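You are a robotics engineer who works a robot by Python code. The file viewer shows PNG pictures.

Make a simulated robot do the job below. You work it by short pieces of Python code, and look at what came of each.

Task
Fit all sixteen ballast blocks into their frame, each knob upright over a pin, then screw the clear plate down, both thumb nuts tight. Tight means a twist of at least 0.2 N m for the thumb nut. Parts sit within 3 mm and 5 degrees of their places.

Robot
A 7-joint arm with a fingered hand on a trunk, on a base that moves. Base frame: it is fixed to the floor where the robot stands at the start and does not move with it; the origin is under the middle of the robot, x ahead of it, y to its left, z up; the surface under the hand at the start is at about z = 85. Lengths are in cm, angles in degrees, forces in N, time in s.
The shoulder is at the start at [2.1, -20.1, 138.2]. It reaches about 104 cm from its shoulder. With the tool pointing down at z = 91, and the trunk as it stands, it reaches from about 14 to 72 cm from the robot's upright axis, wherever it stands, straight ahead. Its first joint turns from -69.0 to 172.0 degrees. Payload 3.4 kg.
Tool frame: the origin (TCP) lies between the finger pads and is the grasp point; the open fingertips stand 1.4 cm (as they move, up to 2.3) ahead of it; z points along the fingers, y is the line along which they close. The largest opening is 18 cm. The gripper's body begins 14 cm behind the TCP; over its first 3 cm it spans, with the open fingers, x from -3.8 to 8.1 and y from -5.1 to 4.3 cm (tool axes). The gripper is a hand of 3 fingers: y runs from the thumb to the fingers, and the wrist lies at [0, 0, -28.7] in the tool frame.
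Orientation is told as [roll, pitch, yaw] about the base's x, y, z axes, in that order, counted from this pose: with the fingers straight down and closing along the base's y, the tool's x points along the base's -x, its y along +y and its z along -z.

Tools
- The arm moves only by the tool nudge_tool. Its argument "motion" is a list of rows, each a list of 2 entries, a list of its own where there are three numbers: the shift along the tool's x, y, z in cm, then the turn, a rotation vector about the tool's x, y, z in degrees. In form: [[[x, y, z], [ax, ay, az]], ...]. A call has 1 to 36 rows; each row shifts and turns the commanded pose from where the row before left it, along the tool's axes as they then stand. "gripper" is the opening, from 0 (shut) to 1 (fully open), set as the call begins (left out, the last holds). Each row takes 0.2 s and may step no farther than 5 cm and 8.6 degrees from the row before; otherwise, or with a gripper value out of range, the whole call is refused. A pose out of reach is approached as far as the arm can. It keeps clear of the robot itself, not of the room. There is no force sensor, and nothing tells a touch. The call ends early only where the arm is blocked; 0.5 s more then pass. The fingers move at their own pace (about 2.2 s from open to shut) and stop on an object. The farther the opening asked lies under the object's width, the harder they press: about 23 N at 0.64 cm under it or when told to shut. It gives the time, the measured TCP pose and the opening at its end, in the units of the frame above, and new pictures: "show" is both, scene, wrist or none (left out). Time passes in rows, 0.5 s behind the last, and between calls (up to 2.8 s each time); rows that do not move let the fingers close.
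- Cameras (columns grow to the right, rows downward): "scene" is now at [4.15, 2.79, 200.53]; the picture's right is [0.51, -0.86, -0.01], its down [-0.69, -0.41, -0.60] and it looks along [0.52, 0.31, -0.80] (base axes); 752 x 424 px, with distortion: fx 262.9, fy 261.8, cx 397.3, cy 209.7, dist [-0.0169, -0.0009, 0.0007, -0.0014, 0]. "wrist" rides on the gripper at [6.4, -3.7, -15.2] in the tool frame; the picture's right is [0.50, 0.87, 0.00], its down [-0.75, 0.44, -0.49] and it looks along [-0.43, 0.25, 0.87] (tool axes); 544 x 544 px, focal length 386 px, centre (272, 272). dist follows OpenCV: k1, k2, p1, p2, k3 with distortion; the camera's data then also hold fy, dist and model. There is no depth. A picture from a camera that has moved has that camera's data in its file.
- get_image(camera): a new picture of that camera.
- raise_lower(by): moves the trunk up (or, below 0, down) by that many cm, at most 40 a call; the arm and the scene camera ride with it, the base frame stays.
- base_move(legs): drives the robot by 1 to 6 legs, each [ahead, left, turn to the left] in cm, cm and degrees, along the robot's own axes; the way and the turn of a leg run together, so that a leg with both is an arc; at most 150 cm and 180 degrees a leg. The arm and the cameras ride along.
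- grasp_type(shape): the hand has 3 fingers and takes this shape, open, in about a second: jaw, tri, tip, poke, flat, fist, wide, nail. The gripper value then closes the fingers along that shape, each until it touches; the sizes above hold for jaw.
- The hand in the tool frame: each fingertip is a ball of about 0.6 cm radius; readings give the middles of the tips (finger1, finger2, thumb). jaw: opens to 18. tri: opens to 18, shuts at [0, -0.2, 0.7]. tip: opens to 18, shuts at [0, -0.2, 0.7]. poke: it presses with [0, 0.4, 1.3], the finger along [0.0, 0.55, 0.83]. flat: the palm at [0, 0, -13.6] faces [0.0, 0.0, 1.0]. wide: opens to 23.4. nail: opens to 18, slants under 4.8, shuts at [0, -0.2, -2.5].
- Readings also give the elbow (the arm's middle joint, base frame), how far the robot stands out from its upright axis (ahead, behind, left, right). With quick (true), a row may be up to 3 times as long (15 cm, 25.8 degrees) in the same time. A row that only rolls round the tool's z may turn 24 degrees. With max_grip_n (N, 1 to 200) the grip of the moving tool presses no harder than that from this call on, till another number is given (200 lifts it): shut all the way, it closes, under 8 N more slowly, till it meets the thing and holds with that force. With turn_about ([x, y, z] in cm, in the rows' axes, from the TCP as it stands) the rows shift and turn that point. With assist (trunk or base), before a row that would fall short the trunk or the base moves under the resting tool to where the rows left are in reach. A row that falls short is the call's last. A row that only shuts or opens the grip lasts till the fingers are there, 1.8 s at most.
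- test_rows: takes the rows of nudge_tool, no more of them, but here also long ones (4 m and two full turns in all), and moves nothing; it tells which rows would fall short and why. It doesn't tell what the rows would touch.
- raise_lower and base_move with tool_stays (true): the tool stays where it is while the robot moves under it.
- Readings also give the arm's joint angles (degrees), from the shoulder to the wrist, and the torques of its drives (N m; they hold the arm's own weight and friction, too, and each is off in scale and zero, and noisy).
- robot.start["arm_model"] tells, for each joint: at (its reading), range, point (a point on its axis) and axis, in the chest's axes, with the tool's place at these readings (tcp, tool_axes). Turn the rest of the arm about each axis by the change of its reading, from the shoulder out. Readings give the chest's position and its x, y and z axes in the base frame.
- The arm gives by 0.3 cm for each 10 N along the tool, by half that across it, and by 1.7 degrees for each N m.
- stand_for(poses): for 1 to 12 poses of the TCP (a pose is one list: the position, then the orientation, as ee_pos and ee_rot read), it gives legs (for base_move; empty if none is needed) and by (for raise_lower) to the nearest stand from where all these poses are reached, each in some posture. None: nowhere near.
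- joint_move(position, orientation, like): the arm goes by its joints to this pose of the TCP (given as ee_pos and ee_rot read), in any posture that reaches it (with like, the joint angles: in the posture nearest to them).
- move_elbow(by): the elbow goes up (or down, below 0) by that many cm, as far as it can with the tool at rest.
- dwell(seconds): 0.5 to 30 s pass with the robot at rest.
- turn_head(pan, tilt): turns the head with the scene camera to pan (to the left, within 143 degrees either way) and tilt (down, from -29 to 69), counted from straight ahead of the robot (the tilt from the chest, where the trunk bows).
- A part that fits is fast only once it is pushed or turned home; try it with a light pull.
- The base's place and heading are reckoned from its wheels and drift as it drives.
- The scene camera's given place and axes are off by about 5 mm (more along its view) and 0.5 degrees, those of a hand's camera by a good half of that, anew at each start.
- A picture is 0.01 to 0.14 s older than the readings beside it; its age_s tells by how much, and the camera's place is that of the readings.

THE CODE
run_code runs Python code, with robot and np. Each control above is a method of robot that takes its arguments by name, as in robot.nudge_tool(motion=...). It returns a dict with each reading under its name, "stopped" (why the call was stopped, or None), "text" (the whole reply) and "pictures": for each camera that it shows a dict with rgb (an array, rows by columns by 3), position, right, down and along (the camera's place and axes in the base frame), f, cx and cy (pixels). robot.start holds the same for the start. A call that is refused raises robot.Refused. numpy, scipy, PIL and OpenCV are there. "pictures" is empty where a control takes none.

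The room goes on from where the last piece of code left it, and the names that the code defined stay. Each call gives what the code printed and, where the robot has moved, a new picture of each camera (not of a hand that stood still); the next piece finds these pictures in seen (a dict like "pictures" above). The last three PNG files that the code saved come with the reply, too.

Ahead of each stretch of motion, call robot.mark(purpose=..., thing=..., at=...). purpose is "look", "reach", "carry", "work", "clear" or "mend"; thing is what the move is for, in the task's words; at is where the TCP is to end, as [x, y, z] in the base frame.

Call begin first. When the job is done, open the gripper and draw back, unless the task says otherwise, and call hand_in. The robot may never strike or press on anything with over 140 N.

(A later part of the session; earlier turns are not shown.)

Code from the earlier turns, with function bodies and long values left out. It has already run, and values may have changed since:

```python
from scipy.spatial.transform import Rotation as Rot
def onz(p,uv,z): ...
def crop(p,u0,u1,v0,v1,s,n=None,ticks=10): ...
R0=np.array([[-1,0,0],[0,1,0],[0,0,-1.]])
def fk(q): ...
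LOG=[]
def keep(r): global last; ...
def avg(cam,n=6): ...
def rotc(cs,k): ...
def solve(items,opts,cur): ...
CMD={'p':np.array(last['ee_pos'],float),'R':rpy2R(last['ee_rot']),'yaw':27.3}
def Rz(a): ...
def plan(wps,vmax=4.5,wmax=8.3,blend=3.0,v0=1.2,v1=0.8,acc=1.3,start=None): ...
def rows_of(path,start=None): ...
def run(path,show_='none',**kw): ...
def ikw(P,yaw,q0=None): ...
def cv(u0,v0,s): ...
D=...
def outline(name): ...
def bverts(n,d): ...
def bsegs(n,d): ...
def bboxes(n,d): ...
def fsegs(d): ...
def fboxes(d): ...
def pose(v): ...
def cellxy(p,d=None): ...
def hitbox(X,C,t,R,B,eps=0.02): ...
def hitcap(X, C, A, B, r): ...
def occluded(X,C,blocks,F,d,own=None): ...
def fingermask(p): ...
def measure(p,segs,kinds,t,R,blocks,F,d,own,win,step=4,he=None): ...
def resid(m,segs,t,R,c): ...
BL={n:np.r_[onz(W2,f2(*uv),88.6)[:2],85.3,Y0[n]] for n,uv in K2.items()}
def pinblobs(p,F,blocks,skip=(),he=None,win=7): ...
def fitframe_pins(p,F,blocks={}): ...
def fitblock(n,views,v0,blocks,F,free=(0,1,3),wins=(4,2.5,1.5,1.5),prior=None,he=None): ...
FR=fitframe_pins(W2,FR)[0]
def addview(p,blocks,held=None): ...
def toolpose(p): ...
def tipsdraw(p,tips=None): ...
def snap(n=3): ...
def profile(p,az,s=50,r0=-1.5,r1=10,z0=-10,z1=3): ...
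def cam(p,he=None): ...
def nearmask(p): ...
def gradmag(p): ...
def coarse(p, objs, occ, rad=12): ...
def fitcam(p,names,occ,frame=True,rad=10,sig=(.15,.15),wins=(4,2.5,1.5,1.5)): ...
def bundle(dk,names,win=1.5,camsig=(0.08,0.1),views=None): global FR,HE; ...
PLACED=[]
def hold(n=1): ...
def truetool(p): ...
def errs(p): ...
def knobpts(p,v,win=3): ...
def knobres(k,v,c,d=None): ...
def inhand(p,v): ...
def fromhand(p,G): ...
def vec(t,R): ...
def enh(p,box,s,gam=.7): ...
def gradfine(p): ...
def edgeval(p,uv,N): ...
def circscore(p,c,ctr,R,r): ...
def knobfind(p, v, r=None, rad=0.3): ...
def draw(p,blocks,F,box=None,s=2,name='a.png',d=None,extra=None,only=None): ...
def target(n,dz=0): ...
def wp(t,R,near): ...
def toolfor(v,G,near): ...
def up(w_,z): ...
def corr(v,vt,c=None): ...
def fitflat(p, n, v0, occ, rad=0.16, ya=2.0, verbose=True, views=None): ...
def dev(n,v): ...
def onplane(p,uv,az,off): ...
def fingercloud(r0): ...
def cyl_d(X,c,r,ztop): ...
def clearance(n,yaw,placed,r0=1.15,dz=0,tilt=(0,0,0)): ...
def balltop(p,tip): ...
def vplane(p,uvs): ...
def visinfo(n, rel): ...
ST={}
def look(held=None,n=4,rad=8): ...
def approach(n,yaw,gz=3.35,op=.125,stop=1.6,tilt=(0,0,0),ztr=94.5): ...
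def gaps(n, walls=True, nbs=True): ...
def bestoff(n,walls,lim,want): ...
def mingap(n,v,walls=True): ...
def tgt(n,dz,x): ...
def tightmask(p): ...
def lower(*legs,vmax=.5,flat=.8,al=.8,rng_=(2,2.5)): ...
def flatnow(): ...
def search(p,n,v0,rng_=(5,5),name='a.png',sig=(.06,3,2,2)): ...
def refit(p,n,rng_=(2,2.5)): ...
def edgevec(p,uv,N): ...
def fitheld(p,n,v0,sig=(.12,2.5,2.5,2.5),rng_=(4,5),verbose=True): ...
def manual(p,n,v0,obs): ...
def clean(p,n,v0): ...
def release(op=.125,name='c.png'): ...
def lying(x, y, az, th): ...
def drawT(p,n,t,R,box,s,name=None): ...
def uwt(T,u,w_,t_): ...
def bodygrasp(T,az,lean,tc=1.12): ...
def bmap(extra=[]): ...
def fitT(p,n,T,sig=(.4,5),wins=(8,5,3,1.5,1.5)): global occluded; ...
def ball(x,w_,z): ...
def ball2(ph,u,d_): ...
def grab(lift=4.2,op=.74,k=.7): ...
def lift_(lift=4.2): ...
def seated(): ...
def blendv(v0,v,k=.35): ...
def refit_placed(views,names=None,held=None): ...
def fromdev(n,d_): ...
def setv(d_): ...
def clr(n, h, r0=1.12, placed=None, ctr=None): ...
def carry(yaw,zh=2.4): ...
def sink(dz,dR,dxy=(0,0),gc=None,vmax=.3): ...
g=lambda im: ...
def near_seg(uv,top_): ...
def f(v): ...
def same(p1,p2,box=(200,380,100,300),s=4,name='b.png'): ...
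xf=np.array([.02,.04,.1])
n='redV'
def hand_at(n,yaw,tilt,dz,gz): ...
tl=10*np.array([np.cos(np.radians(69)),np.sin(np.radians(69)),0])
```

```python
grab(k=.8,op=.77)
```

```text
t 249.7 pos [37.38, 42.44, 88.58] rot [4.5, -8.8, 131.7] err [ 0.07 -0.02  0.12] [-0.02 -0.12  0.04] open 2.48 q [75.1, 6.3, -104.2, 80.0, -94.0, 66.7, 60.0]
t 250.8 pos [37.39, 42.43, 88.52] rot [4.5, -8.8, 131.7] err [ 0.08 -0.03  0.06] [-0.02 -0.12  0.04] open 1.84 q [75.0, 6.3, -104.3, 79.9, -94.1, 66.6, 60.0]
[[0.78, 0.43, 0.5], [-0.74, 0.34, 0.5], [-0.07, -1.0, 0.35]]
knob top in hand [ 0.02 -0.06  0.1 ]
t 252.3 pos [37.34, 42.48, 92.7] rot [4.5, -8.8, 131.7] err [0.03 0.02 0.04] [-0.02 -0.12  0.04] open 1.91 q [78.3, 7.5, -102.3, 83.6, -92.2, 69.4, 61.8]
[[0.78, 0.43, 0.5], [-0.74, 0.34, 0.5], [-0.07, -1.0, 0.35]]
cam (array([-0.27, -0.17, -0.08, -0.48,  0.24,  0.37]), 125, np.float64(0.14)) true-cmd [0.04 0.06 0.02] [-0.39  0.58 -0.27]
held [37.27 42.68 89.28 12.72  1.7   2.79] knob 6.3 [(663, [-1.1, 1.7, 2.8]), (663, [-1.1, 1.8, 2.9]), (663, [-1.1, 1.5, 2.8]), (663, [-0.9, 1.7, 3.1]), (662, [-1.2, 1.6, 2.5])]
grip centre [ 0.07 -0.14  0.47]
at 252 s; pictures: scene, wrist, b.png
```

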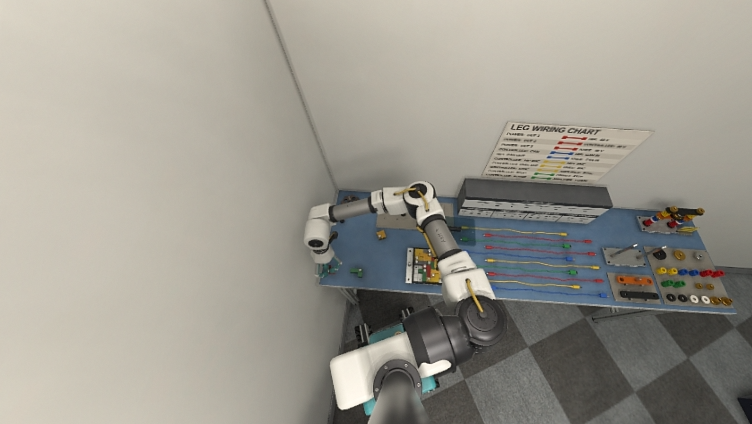

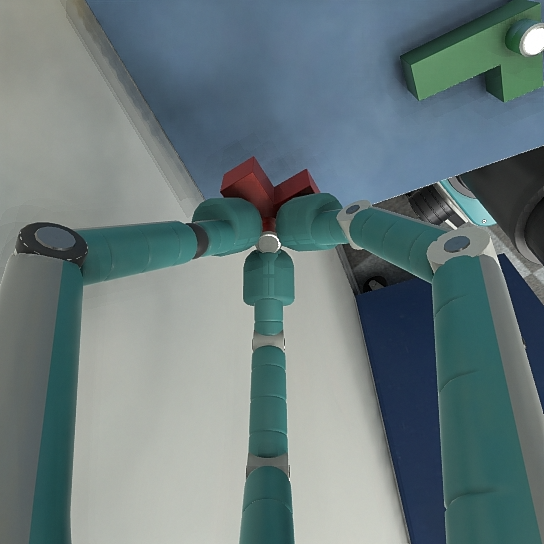

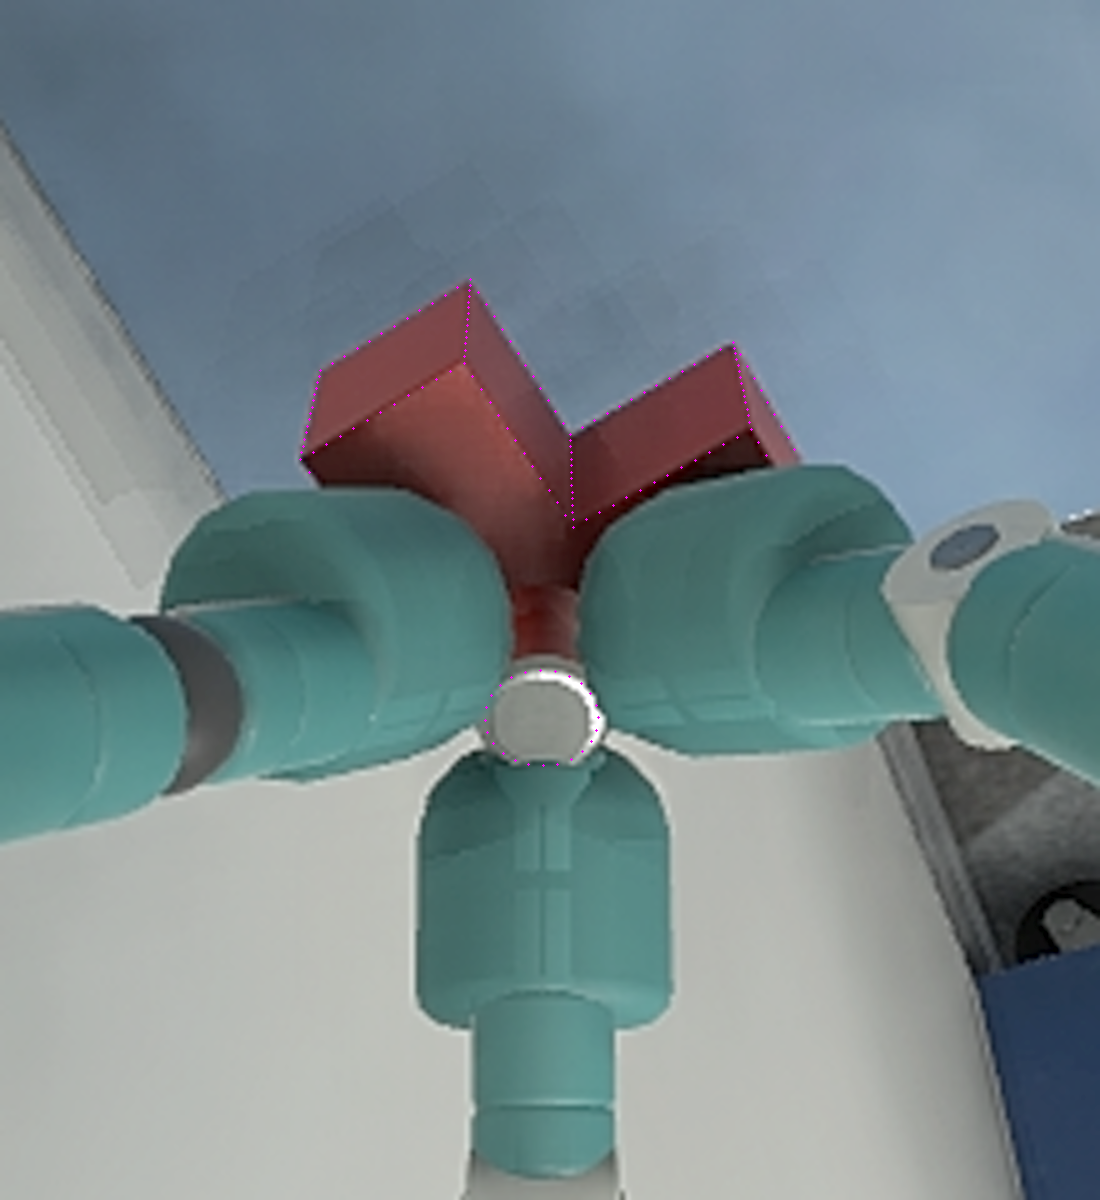

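```python
P0=ST['p']; carry(34); same(P0,ST['p'],box=(190,350,130,300),s=5)
```

```text
entry [-0.02  0.02 -0.07] 0.03 final [-0.02  0.02 -0.07] 0.03
hand (array([46.19,  6.18, 91.77]), np.float64(33.59028251928511), array([ 6.82, -2.52,  0.  ])) finger room -0.03
t 256.3 pos [46.3, 6.08, 91.89] rot [4.2, -5.5, 33.6] err [ 0.11 -0.1   0.12] [-0.29  0.25  0.22] open 1.87 q [77.4, 66.4, -108.0, 129.6, -117.2, 65.1, 152.8]
[[0.78, 0.43, 0.5], [-0.74, 0.34, 0.5], [-0.07, -1.0, 0.35]]
cam (array([-0.08,  0.02, -0.1 , -0.11,  0.24,  0.13]), 700, np.float64(0.38)) true-cmd [ 0.08 -0.05  0.15] [-0.13  0.58  0.3 ]
pred [ 0.02 -0.04  2.55  0.22 -0.13  0.58]
held [ 46.31   6.03  88.55 -84.9    0.44  -0.24] knob 5.2 [(537, [0.1, 0.6, -0.8]), (537, [-0.0, 0.4, -0.8]), (531, [-0.1, 0.3, -0.9]), (520, [1.1, 2.0, -1.2]), (519, [1.4, 1.6, -0.6])]
dev [ 0.05 -0.04  2.58  0.33  0.44 -0.24] {'greyI': -0.054, 'wall': 0.131, 'greenL1': 0.05, 'redL': 0.004} grip centre [ 0.09 -0.15  0.43]
use [ 0.03 -0.04  2.56  0.26  0.07  0.29] {'greyI': -0.033, 'wall': 0.132, 'greenL1': 0.053, 'redL': 0.003}
at 256 s; pictures: scene, wrist, a.png, b.png
```

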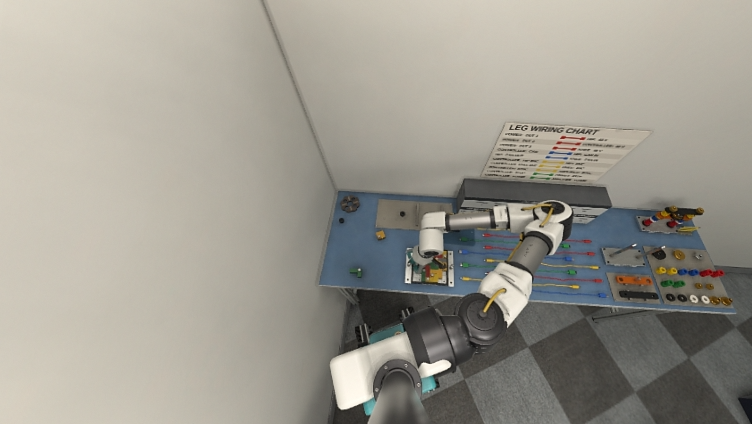

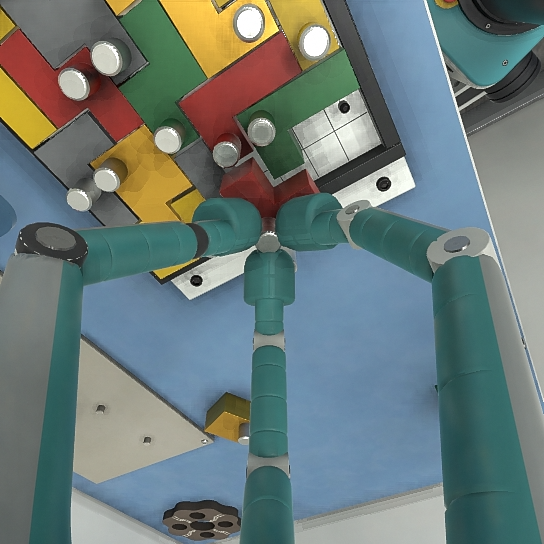

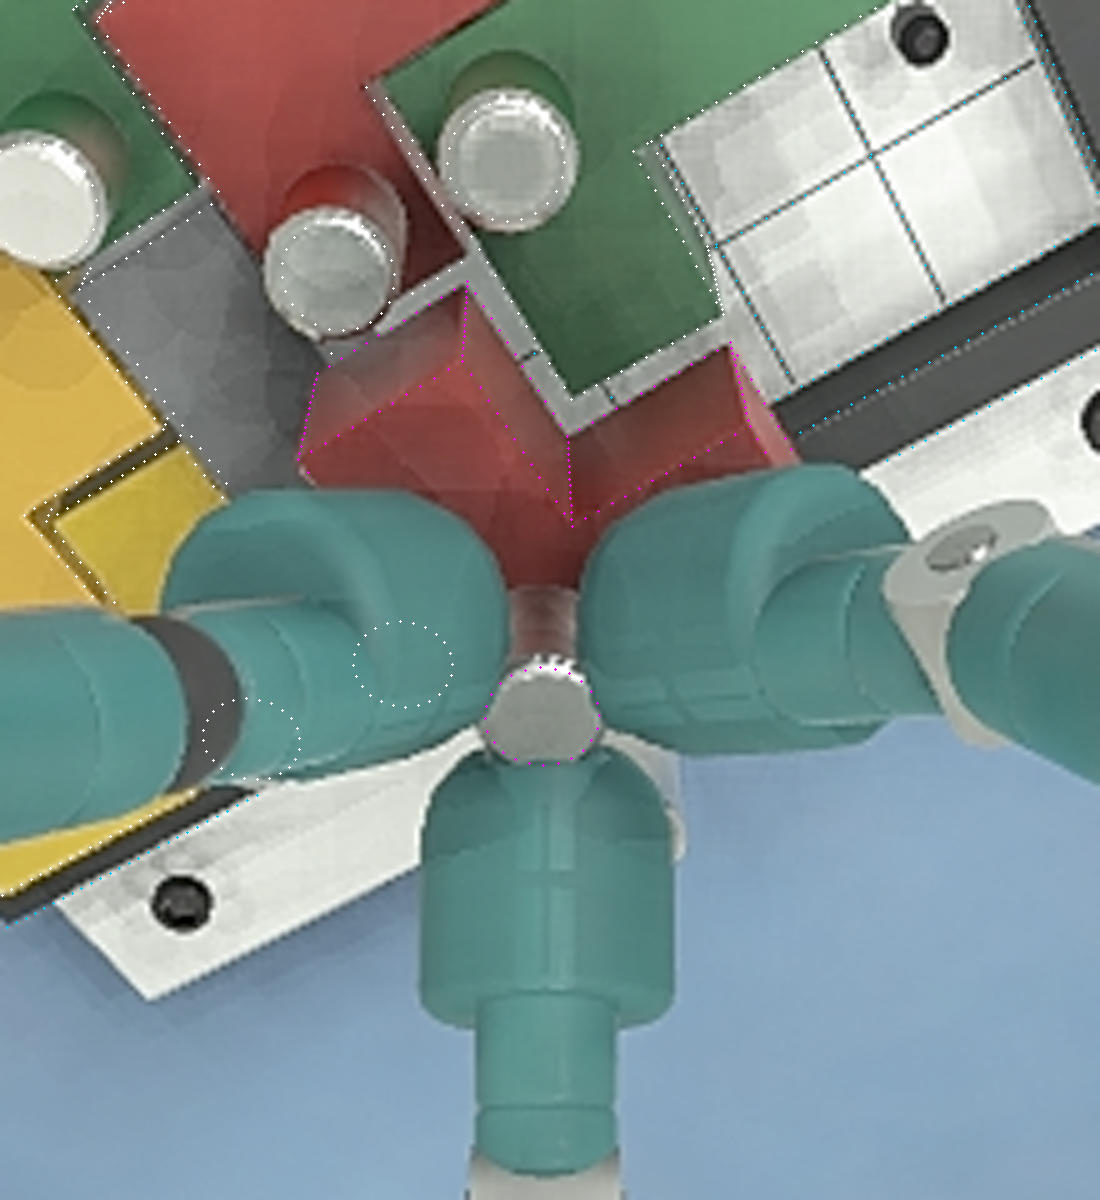

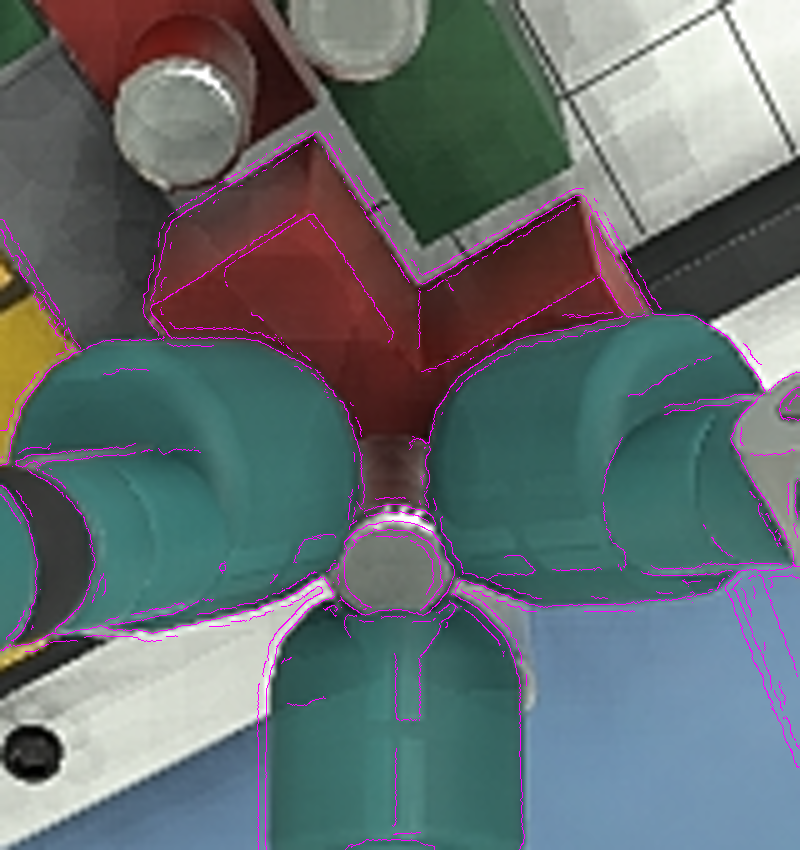

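```python
n='redV'; p=ST['p']
refit_placed([p],['greyI','redL','greenL1'],held={n:ST['v']})
x,g=bestoff(n,False,.16,.17); x2,g2=bestoff(n,True,.07,.1); print(x,g,x2,g2)
for g0,a,m in gaps(n,True): print(m,round(float(g0),3),np.round(a,3))
draw(p,dict({m:BL[m] for m in PLACED},**{n:ST['v']}),FR,(170,330,95,225),8,'a.png',only=n);
```

```text
greyI [-0.07  0.07 -0.35] -> [-0.01  0.01  0.31] 38
redL [0.   0.05 0.44] -> [ 0.04  0.01 -0.29] 91
greenL1 [ 0.01 -0.02 -0.61] -> [-0.01  0.   -1.28] 151
[-0.02  0.   -0.11] 0.026605182748784963 [-0.02  0.   -0.11] 0.02660205716563655
greyI 0.018 [-1.   -0.   -0.01]
greyI 0.028 [-1.   -0.    0.01]
wall 0.095 [-0.   -1.   -0.01]
wall 0.095 [-0.   -1.    0.01]
greenL1 0.05 [ 1.   -0.    0.02]
greenL1 0.087 [ 1.   -0.    0.05]
greyI 0.007 [-1.   -0.   -0.05]
greyI 0.017 [-1.   -0.   -0.02]
redL 0.084 [-0.    1.   -0.01]
redL 0.092 [-0.    1.    0.01]
greenL1 0.077 [-0.    1.   -0.05]
greenL1 0.113 [-0.    1.   -0.02]
wall 0.095 [-0.   -1.    0.02]
wall 0.095 [-0.   -1.    0.05]
at 256 s; pictures: a.png
```

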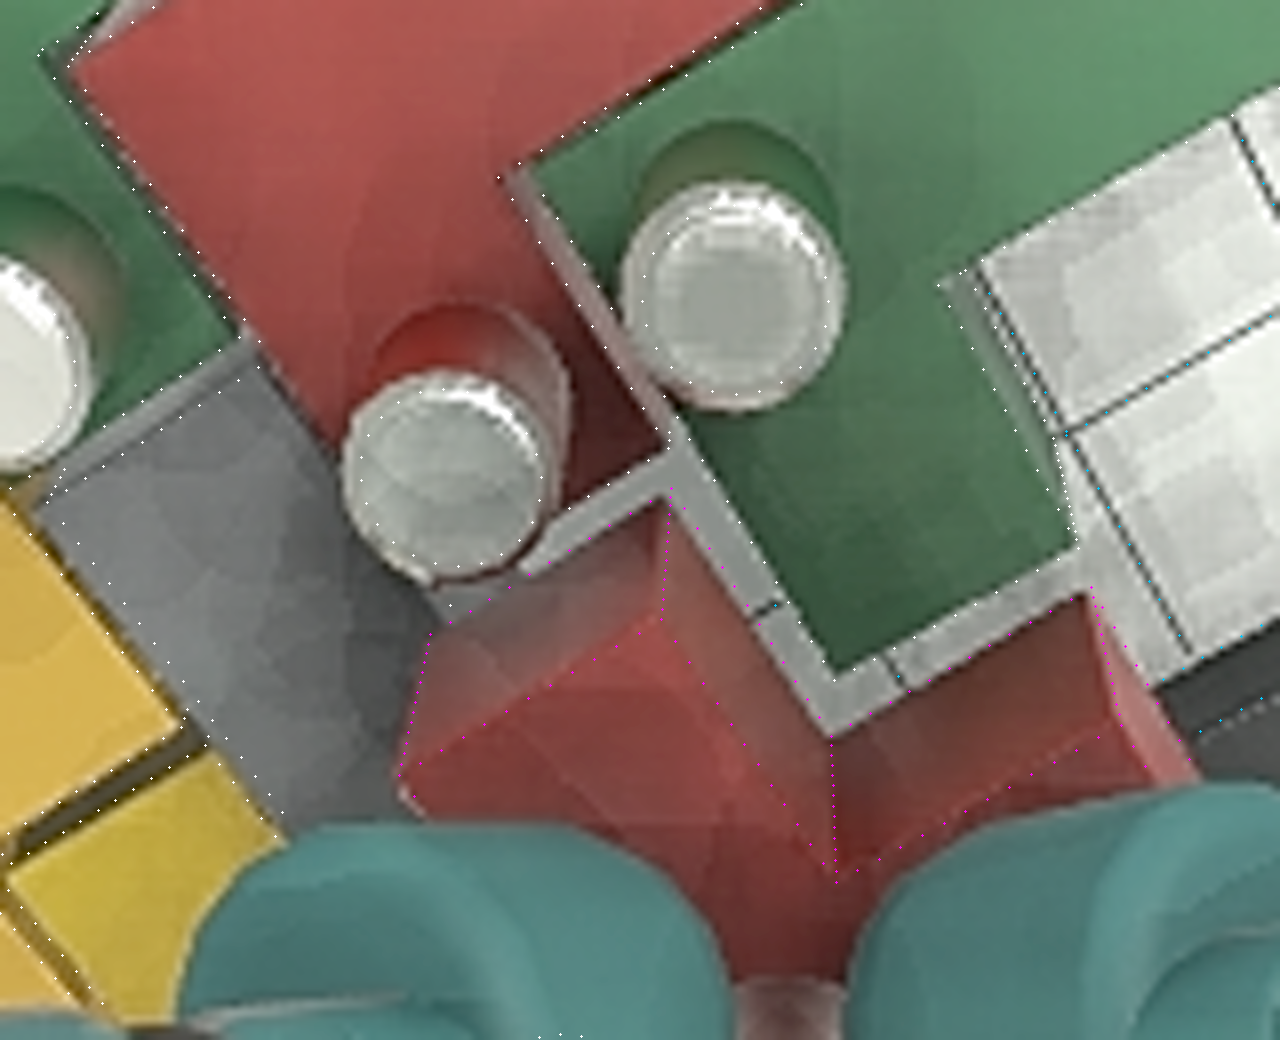

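```python
c=cam(p); c8=cv(170,95,8); tF,RF=pose(FR)
def fxy(uv,z): return (RF.T@(onz(c,np.array(uv),FR[2]+z)-tF))[:2].round(3)
for nm,uv in [('greyI -x',(258,352)),('greyI -x',(440,607)),('green +x',(522,175)),('green +x',(682,410)),('green corner',(837,680)),('green corner2',(1076,545)),('redL corner',(664,445)),('redL',(570,502))]:
    print(nm,fxy(c8(*uv),1.96))
for nm,uv in [('A',(428,635)),('B',(668,494)),('C',(830,737)),('D',(1090,592))]:
    print(nm,fxy(c8(*uv),2.56))
print(D)
```

```text
greyI -x [0.04 1.86]
greyI -x [0.02 3.68]
green +x [-1.84  1.83]
green +x [-1.9   3.43]
green corner [-1.82  5.36]
green corner2 [-3.51  5.37]
redL corner [-1.7   3.55]
redL [-1.03  3.55]
A [0.   3.62]
B [-1.69  3.64]
C [-1.72  5.43]
D [-3.51  5.44]
{'pitch': np.float64(1.8069019407727234), 'g': np.float64(0.04793399988552686), 'h': np.float64(1.9618072851436152), 'kr': 0.5, 'kh': 1.35, 'zt': np.float64(85.1802556126221), 'fz': 0.4, 'wh': np.float64(1.0493931659828442), 'wt': np.float64(0.7782838274435973), 'wg': np.float64(0.046613182201713704), 'px': 9.44, 'pr': 0.7, 'ph': 3.35, 'sr': 0.4, 'sh': 4.95, 'pinh': 0.4}
at 256 s; pictures: none, as the robot has not moved
```

```python
BL['greyI']=fromdev('greyI',np.array([-.03,.04,0,0.0]))[:4]; BL['greenL1']=fromdev('greenL1',np.array([0.01,-.01,0,-.5]))[:4]
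setv([.04,-.04,2.56,.25,.2,0]); xe=np.array([-.02,.04,0]); xf=np.array([-.02,0,0])
lower((2.15,xe),(1.7,xe),(1.3,xf),al=.9,vmax=.35,flat=1.2,rng_=(1,1.25))
print(clr(n,wp(*truetool(ST['p']),CMD['yaw']),1.1,ctr=[.07,-.14,.5]))
```

```text
{'greyI': 0.014, 'wall': 0.131, 'greenL1': 0.047, 'redL': 0.04}
t 257.7 pos [46.23, 6.08, 90.47] rot [4.2, -5.6, 33.1] err [ 0.09 -0.13 -0.06] [-0.23  0.17 -0.03] open 1.87 q [75.7, 65.5, -108.2, 128.4, -118.8, 64.0, 153.7]
cam (array([-0.08, -0.08, -0.15, -0.09,  0.25,  0.08]), 721, np.float64(0.37)) true-cmd [0.1  0.05 0.07] [-0.13  0.57  0.05]
pred [ 0.01  0.1   1.23 -0.25  0.19 -0.01]
held [ 46.27   6.14  87.21 -84.47   0.47  -0.34] knob 5.0 [(290, [1.0, 0.3, -0.3]), (287, [0.9, -0.5, -0.8]), (287, [0.6, -1.5, -0.5]), (287, [1.0, -0.3, -0.4]), (286, [0.7, -0.5, -0.2])]
dev [ 0.01  0.07  1.24  0.76  0.47 -0.34] {'greyI': 0.016, 'wall': 0.01, 'greenL1': 0.091, 'redL': 0.147} grip centre [ 0.11 -0.16  0.45]
use [ 0.01  0.09  1.24  0.1   0.29 -0.13] {'greyI': 0.046, 'wall': 0.005, 'greenL1': 0.08, 'redL': 0.17}
{'f2-post': np.float64(0.19), 'th-greyI': np.float64(0.5)}
at 258 s; pictures: scene, wrist, a.png
```

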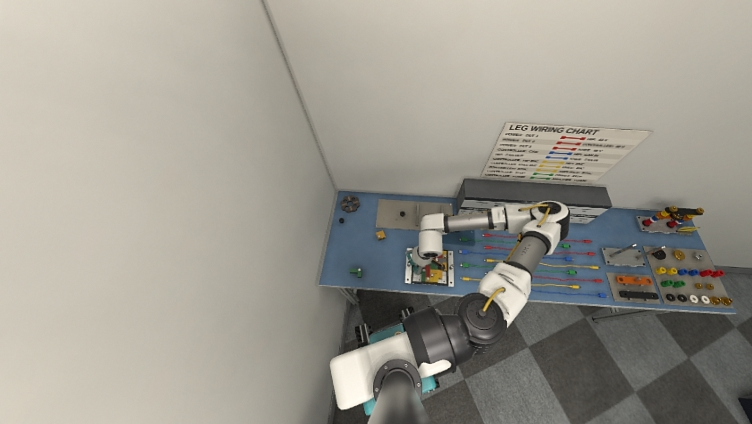

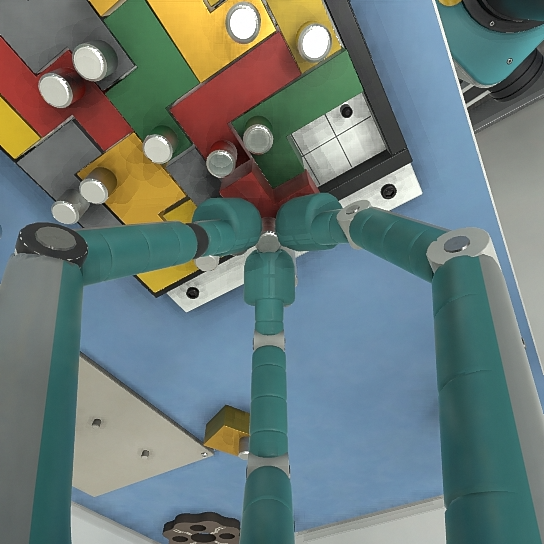

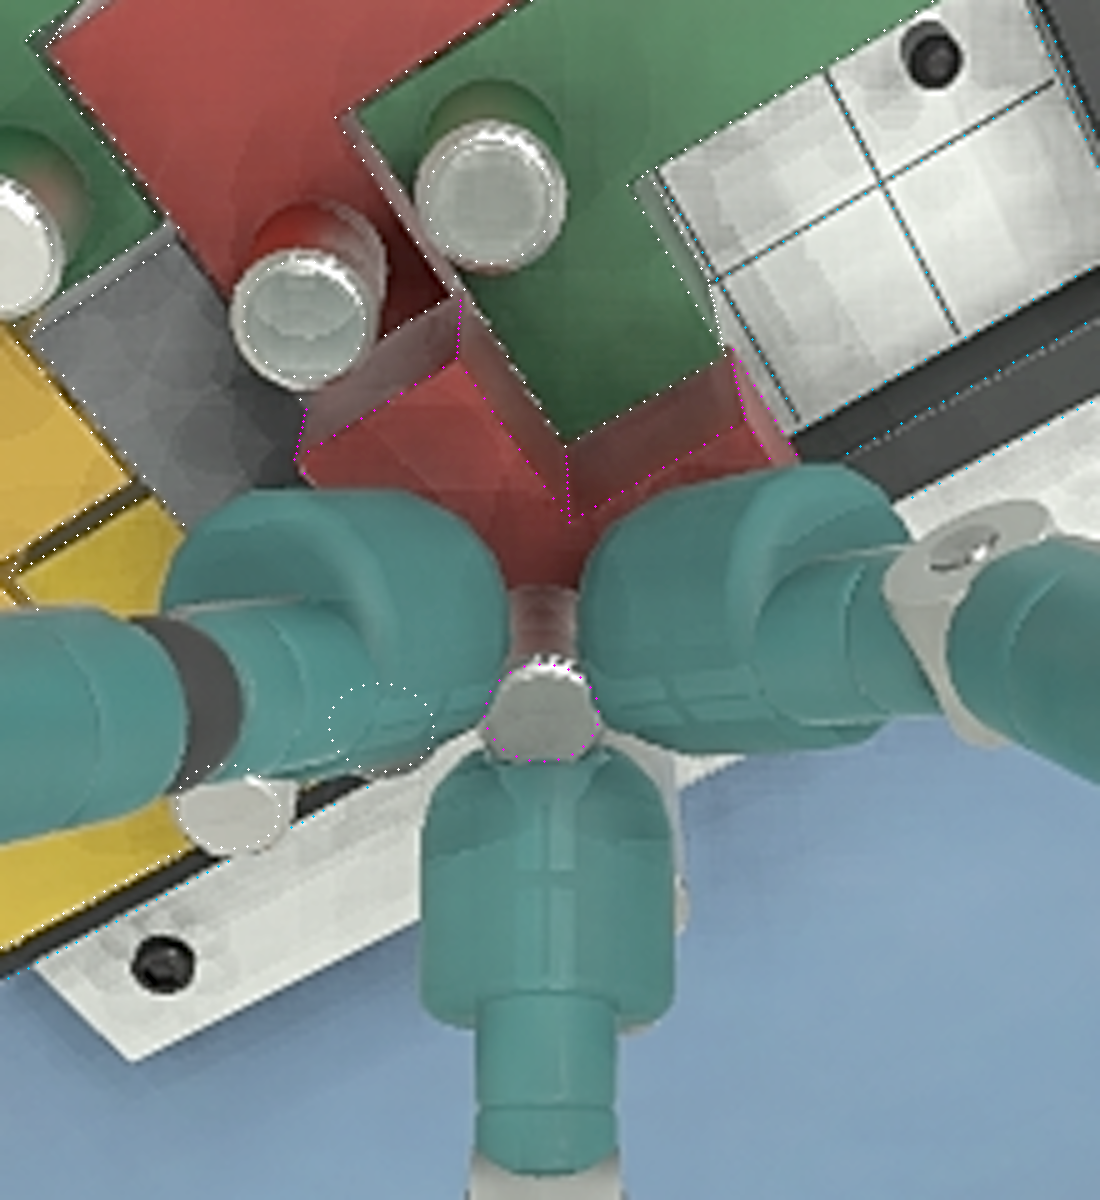

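```python
xf=np.array([-.01,-.03,0])
lower((1.2,xf),(.6,xf),al=1,vmax=.35,flat=1.5,rng_=(1,1.25))
hh=wp(*truetool(ST['p']),CMD['yaw']); print(hh,clr(n,hh,1.1,ctr=[.07,-.14,.5]),last['fingertips'])
for ex in (0,3,5):
  for dz in (0,.15):
    h_=hand_at(n,hh[1],hh[2]+ex*np.array([.87,-.5,0]),dz,3.42); print(ex,dz,{k:float(v) for k,v in clr(n,h_,1.1).items() if v<.2},{k:float(v) for k,v in clr(n,h_,1.3).items() if v<.2})
```

```text
t 258.7 pos [46.08, 6.05, 89.89] rot [4.2, -5.6, 33.1] err [-0.04 -0.04 -0.  ] [-0.23  0.17  0.07] open 1.9 q [74.9, 65.4, -108.4, 127.8, -119.5, 63.4, 153.8]
cam (array([-0.18, -0.01, -0.01, -0.09,  0.16,  0.11]), 710, np.float64(0.4)) true-cmd [0.06 0.07 0.02] [-0.12  0.61  0.16]
pred [-0.06 -0.01  0.56  0.11  0.3  -0.08]
held [ 46.11   5.98  86.51 -84.05  -0.52   1.98] knob 4.9 [(344, [1.1, -0.8, 2.1]), (343, [1.0, -0.4, 2.0]), (326, [-0.1, -0.1, -0.8]), (326, [-0.2, -0.8, -0.8]), (324, [0.3, 1.0, -0.7])]
dev [-0.16 -0.08  0.54  1.18 -0.52  1.98] {'greyI': 0.173, 'wall': 0.154, 'greenL1': -0.078, 'redL': -0.009} grip centre [ 0.11 -0.18  0.46]
use [-0.09 -0.03  0.55  0.48  0.01  0.64] {'greyI': 0.136, 'wall': 0.12, 'greenL1': -0.021, 'redL': 0.045}
(array([46.18,  6.16, 89.92]), np.float64(33.36457435507594), array([ 6.69, -1.94,  0.  ])) {'f2-greyI': np.float64(0.14), 'f2-post': np.float64(0.12), 'th-greyI': np.float64(0.18)} [[0.79, 0.54, 0.41], [-0.62, 0.44, 0.37], [-0.07, -1.0, 0.35]]
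0 0 {'f2-greyI': -0.1, 'f2-post': 0.04, 'th-greyI': 0.07} {'f2-greyI': -0.01, 'f2-post': -0.08, 'th-redL': 0.18}
0 0.15 {'f2-greyI': 0.01, 'f2-post': 0.11, 'th-greyI': 0.07} {'f2-greyI': 0.05, 'f2-post': -0.08}
3 0 {'f2-greyI': -0.07, 'f2-post': 0.17, 'th-greyI': 0.09} {'f2-greyI': 0.03, 'f2-post': -0.0, 'th-redL': 0.15, 'th-top': 0.18}
3 0.15 {'f2-greyI': 0.01, 'f2-post': 0.17, 'th-greyI': 0.1} {'f2-greyI': 0.05, 'f2-post': -0.0, 'th-redL': 0.17}
5 0 {'f2-greyI': -0.03, 'th-greyI': 0.1, 'th-redL': 0.14, 'th-top': 0.18} {'f2-greyI': 0.02, 'f2-post': 0.05, 'th-redL': 0.07, 'th-top': 0.16}
5 0.15 {'f2-greyI': 0.01, 'th-greyI': 0.11} {'f2-greyI': 0.05, 'f2-post': 0.05, 'th-redL': 0.15}
at 259 s; pictures: scene, wrist, a.png
```

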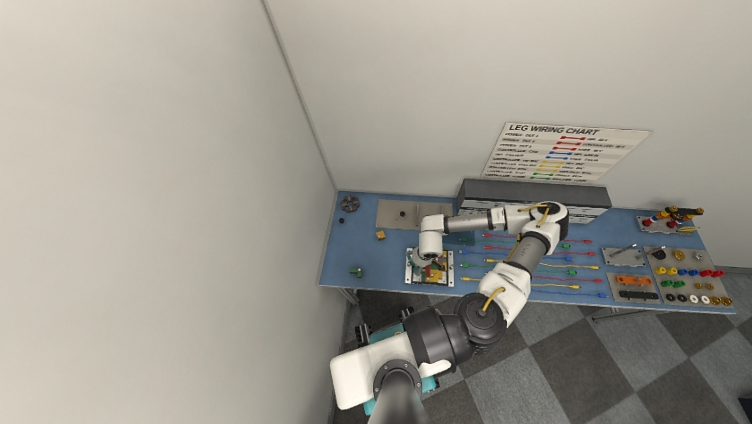

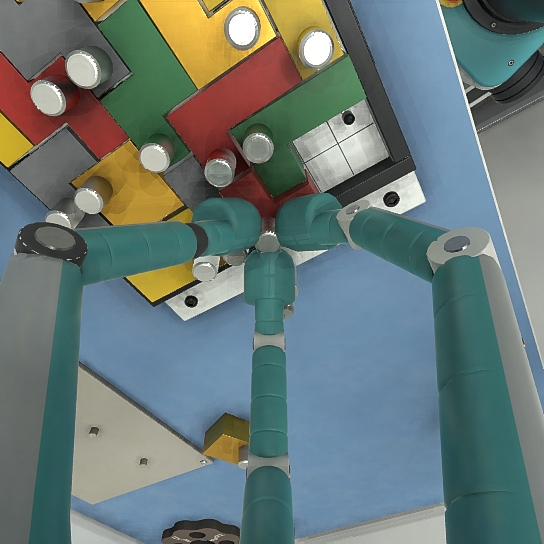

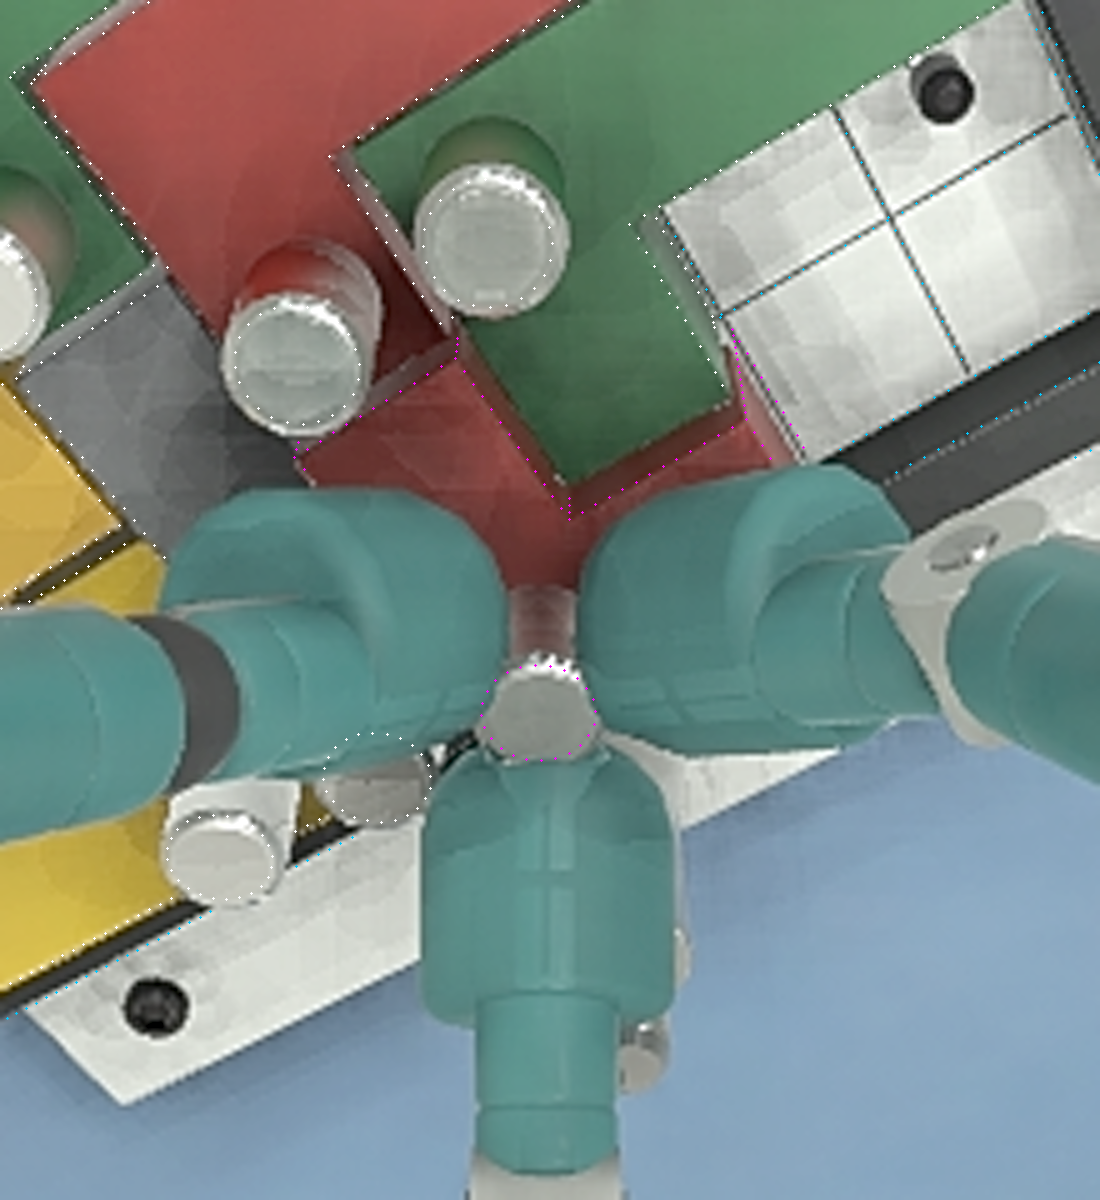

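```python
setv([-.06,-.02,.55,.2,.2,0])
sink(.5,[2.0,-1.2,0],(.05,.04))
p=look(n); ST['p']=p; search(p,n,np.r_[tgt(n,0.05,[-.01,0,0]),0,0],(1,1.25)); print(last['fingertips']); seated()
```

```text
{'greyI': 0.117, 'wall': 0.112, 'greenL1': 0.006, 'redL': 0.061}
t 259.6 pos [46.27, 6.0, 89.45] rot [5.5, -7.8, 33.1] err [ 0.11 -0.11  0.05] [0.05 0.23 0.23] open 1.9 q [73.8, 66.9, -108.5, 128.9, -122.8, 61.0, 154.5]
cam (array([-0.18, -0.02, -0.03, -0.1 ,  0.19,  0.19]), 733, np.float64(0.45)) true-cmd [0.07 0.07 0.09] [0.1  0.48 0.22]
held [ 46.31   6.2   86.03 275.72   1.99  -1.27] knob 5.2 [(307, [0.9, 2.0, -1.3]), (306, [0.6, 1.7, -1.5]), (305, [1.2, 0.6, 0.3]), (305, [1.0, 0.3, 0.2]), (303, [1.3, 1.3, 0.4])]
dev [ 0.06  0.13  0.05  0.95  1.99 -1.26] {'greyI': -0.041, 'wall': -0.049, 'greenL1': 0.143, 'redL': 0.2} grip centre [ 0.11 -0.13  0.53]
[[0.79, 0.54, 0.41], [-0.62, 0.44, 0.37], [-0.07, -1.0, 0.35]]
seated
at 260 s; pictures: scene, wrist, a.png
```

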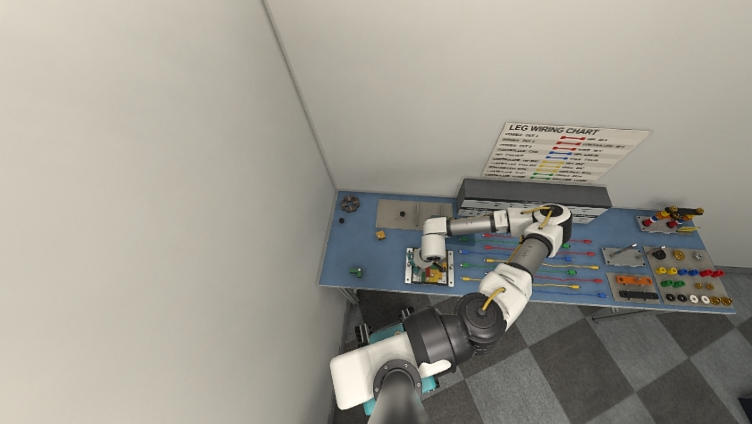

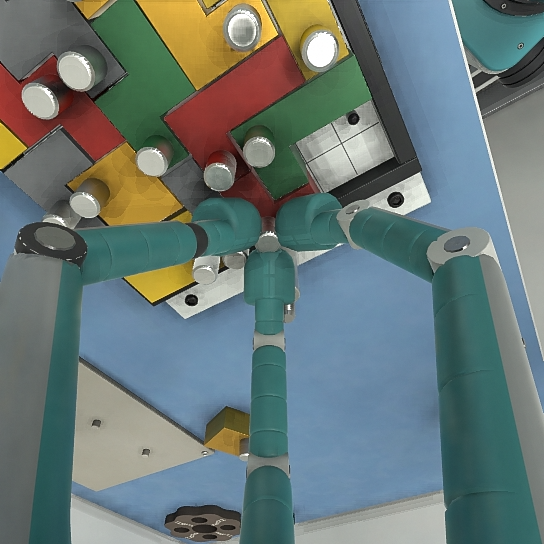

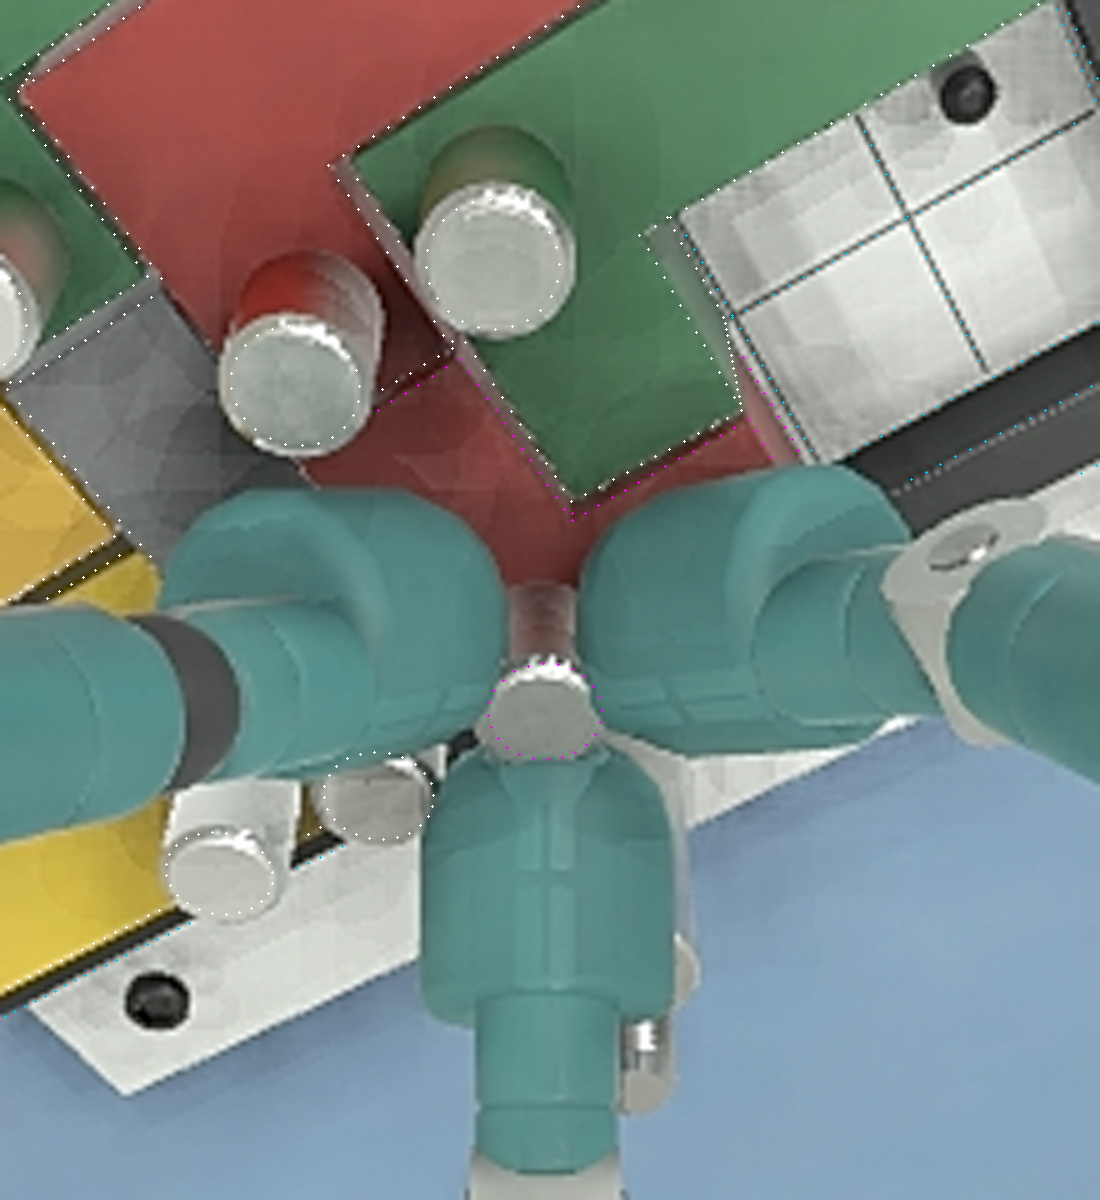

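```python
release(op=.108); print(last['fingertips'])
hh=wp(*truetool(ST['p']),CMD['yaw']); ax=-CMD['R'][:,2]
for s_ in (0,.4,.8,1.2,1.6,2,2.5):
    print(s_,{k:float(v) for k,v in clr(n,(hh[0]+ax*s_,)+hh[1:],1.35,placed=['greyI','redL','redV']).items() if v<.3})
```

```text
flat [ 0.06  0.02  0.   -0.01] 58 {'greyI': 0.011, 'wall': 0.071, 'greenL1': 0.118, 'redL': 0.107}
t 260.5 pos [46.25, 6.02, 89.42] rot [5.3, -8.0, 33.0] err [ 0.09 -0.09  0.02] [-0.01 -0.05  0.1 ] open 2.17 q [73.7, 66.9, -108.5, 128.9, -122.9, 60.9, 154.6]
cam (array([-0.18, -0.03, -0.02, -0.12,  0.16,  0.17]), 743, np.float64(0.45)) true-cmd [0.05 0.09 0.06] [0.17 0.38 0.21]
placed [-0.01 -0.09  0.   -0.33] 53 {'greyI': 0.068, 'wall': 0.17, 'greenL1': 0.024, 'redL': -0.003}
[[0.97, 0.54, 0.52], [-0.93, 0.52, 0.5], [0.04, -1.23, 0.48]]
0 {'f1-redV': 0.18, 'f1-top': 0.29, 'f2-greyI': 0.24, 'f2-post': -0.24, 'th-greyI': 0.04, 'th-redV': -0.11, 'th-top': 0.25}
0.4 {'f1-redV': 0.2, 'f2-post': -0.18, 'th-greyI': 0.13, 'th-redV': -0.08}
0.8 {'f2-post': -0.01, 'th-redV': 0.07}
1.2 {'f2-post': 0.27, 'th-redV': 0.27}
1.6 {}
2 {}
2.5 {}
at 260 s; pictures: scene, wrist, c.png
```

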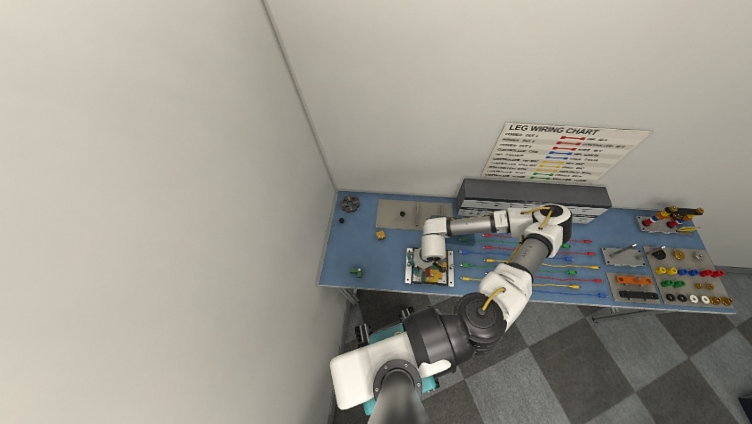

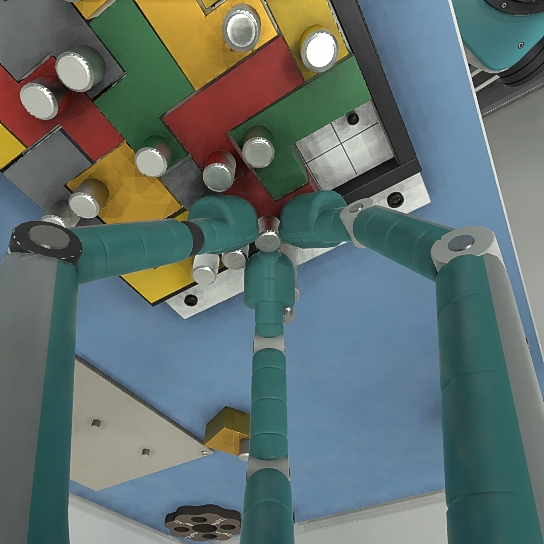

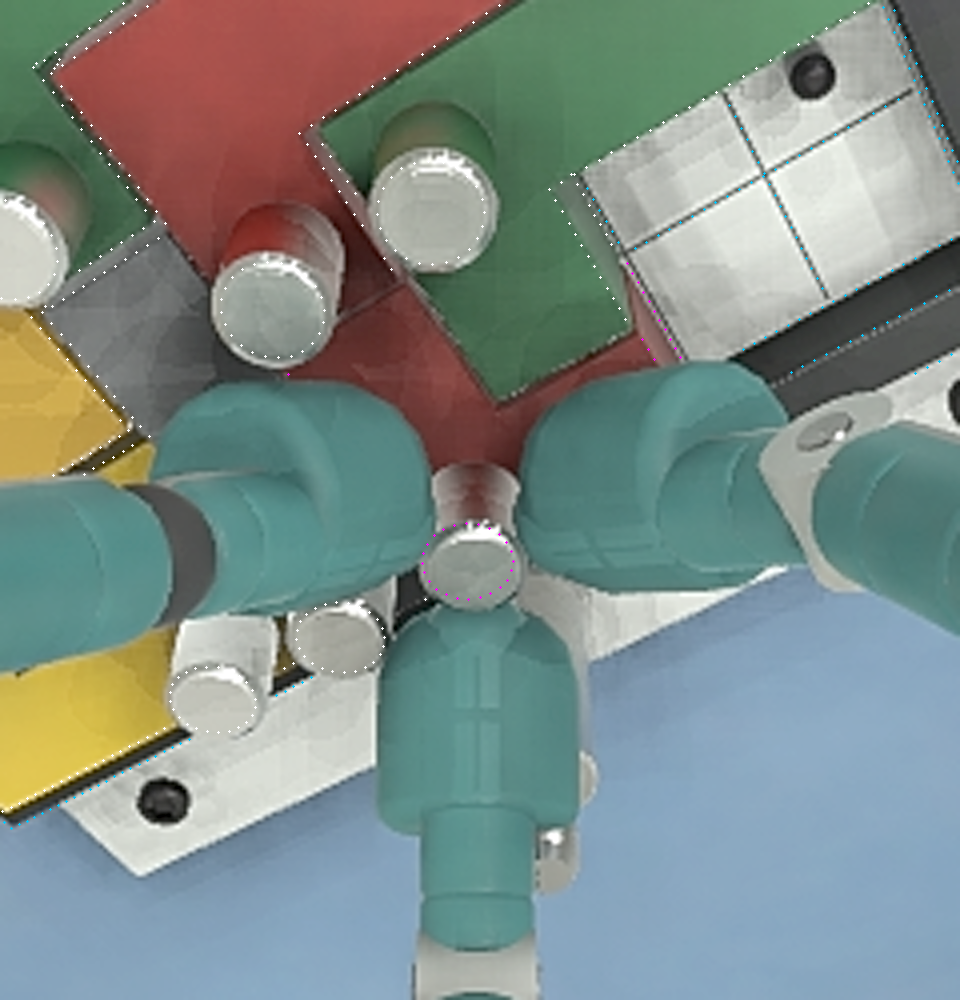

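```python
print(last['text'][:900])
for r in LOG[-22:]: print(r['time_s'],r['opening'],r['fingertips'])
pp=snap(8); crop(pp,235,305,205,275,14,'a.png',5);
```

```text
time_s: 260.5
ee_pos: [46.25, 6.02, 89.42]
ee_rot: [5.3, -8.0, 33.0]
opening: 2.17
shape: jaw
fingertips: [[0.97, 0.54, 0.52], [-0.93, 0.52, 0.5], [0.04, -1.23, 0.48]]
joint angles: [73.7, 66.9, -108.5, 128.9, -122.9, 60.9, 154.6]
joint torques: [11.09, 2.3, 6.01, 4.36, 0.69, -0.17, 0.06]
elbow: [50.95, -29.63, 132.63]
joints allow a turn about the tool's z of: [20.0, -340.0]
trunk travel left (down, up): [-49.3, 5.0]
robot x, y, heading: [8.92, 10.01, 27.3]
stands out: [38.6, 28.4, 26.6, 62.5]
chest position: [9.58, 9.32, 138.7]
chest axes: [[0.8879, 0.4601, -0.0033], [-0.4601, 0.8879, 0.0051], [0.0053, -0.003, 1.0]]
head pan, tilt: [-18.0, 62.1]
224.0 1.05 [[0.95, 0.52, 0.66], [-0.74, 0.32, 0.58], [-0.06, -0.92, 0.53]]
225.3 1.05 [[0.95, 0.52, 0.66], [-0.74, 0.32, 0.58], [-0.06, -0.92, 0.53]]
225.8 1.06 [[0.95, 0.52, 0.66], [-0.74, 0.32, 0.58], [-0.06, -0.92, 0.53]]
227.1 2.15 [[1.38, 0.82, 0.74], [-1.39, 0.81, 0.71], [0.05, -1.57, 0.77]]
230.2 2.45 [[1.51, 0.86, 0.7], [-1.55, 0.97, 0.66], [-0.04, -1.82, 0.71]]
231.1 2.45 [[1.51, 0.86, 0.7], [-1.55, 0.97, 0.66], [-0.04, -1.82, 0.71]]
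232.6 1.2 [[0.78, 0.42, 0.58], [-0.82, 0.52, 0.6], [0.07, -0.93, 0.63]]
234.2 1.21 [[0.78, 0.42, 0.58], [-0.82, 0.52, 0.6], [0.06, -0.9, 0.45]]
240.4 1.22 [[0.8, 0.53, 0.58], [-0.82, 0.52, 0.6], [0.06, -0.9, 0.45]]
241.2 1.22 [[0.8, 0.53, 0.58], [-0.82, 0.52, 0.6], [0.06, -0.9, 0.45]]
242.4 1.22 [[0.8, 0.53, 0.58], [-0.82, 0.52, 0.6], [0.06, -0.9, 0.45]]
243.7 1.17 [[0.8, 0.53, 0.58], [-0.82, 0.52, 0.6], [-0.04, -0.93, 0.67]]
245.1 2.16 [[1.39, 0.78, 0.64], [-1.41, 0.91, 0.73], [-0.01, -1.62, 0.72]]
248.5 2.48 [[1.53, 0.93, 0.78], [-1.49, 0.87, 0.68], [-0.05, -1.79, 0.72]]
249.7 2.48 [[1.53, 0.93, 0.78], [-1.45, 0.78, 0.69], [-0.05, -1.79, 0.72]]
250.8 1.84 [[0.78, 0.43, 0.5], [-0.74, 0.34, 0.5], [-0.07, -1.0, 0.35]]
252.3 1.91 [[0.78, 0.43, 0.5], [-0.74, 0.34, 0.5], [-0.07, -1.0, 0.35]]
256.3 1.87 [[0.78, 0.43, 0.5], [-0.74, 0.34, 0.5], [-0.07, -1.0, 0.35]]
257.7 1.87 [[0.78, 0.43, 0.5], [-0.74, 0.34, 0.5], [-0.07, -1.0, 0.35]]
258.7 1.9 [[0.79, 0.54, 0.41], [-0.62, 0.44, 0.37], [-0.07, -1.0, 0.35]]
259.6 1.9 [[0.79, 0.54, 0.41], [-0.62, 0.44, 0.37], [-0.07, -1.0, 0.35]]
260.5 2.17 [[0.97, 0.54, 0.52], [-0.93, 0.52, 0.5], [0.04, -1.23, 0.48]]
at 260 s; pictures: a.png
```

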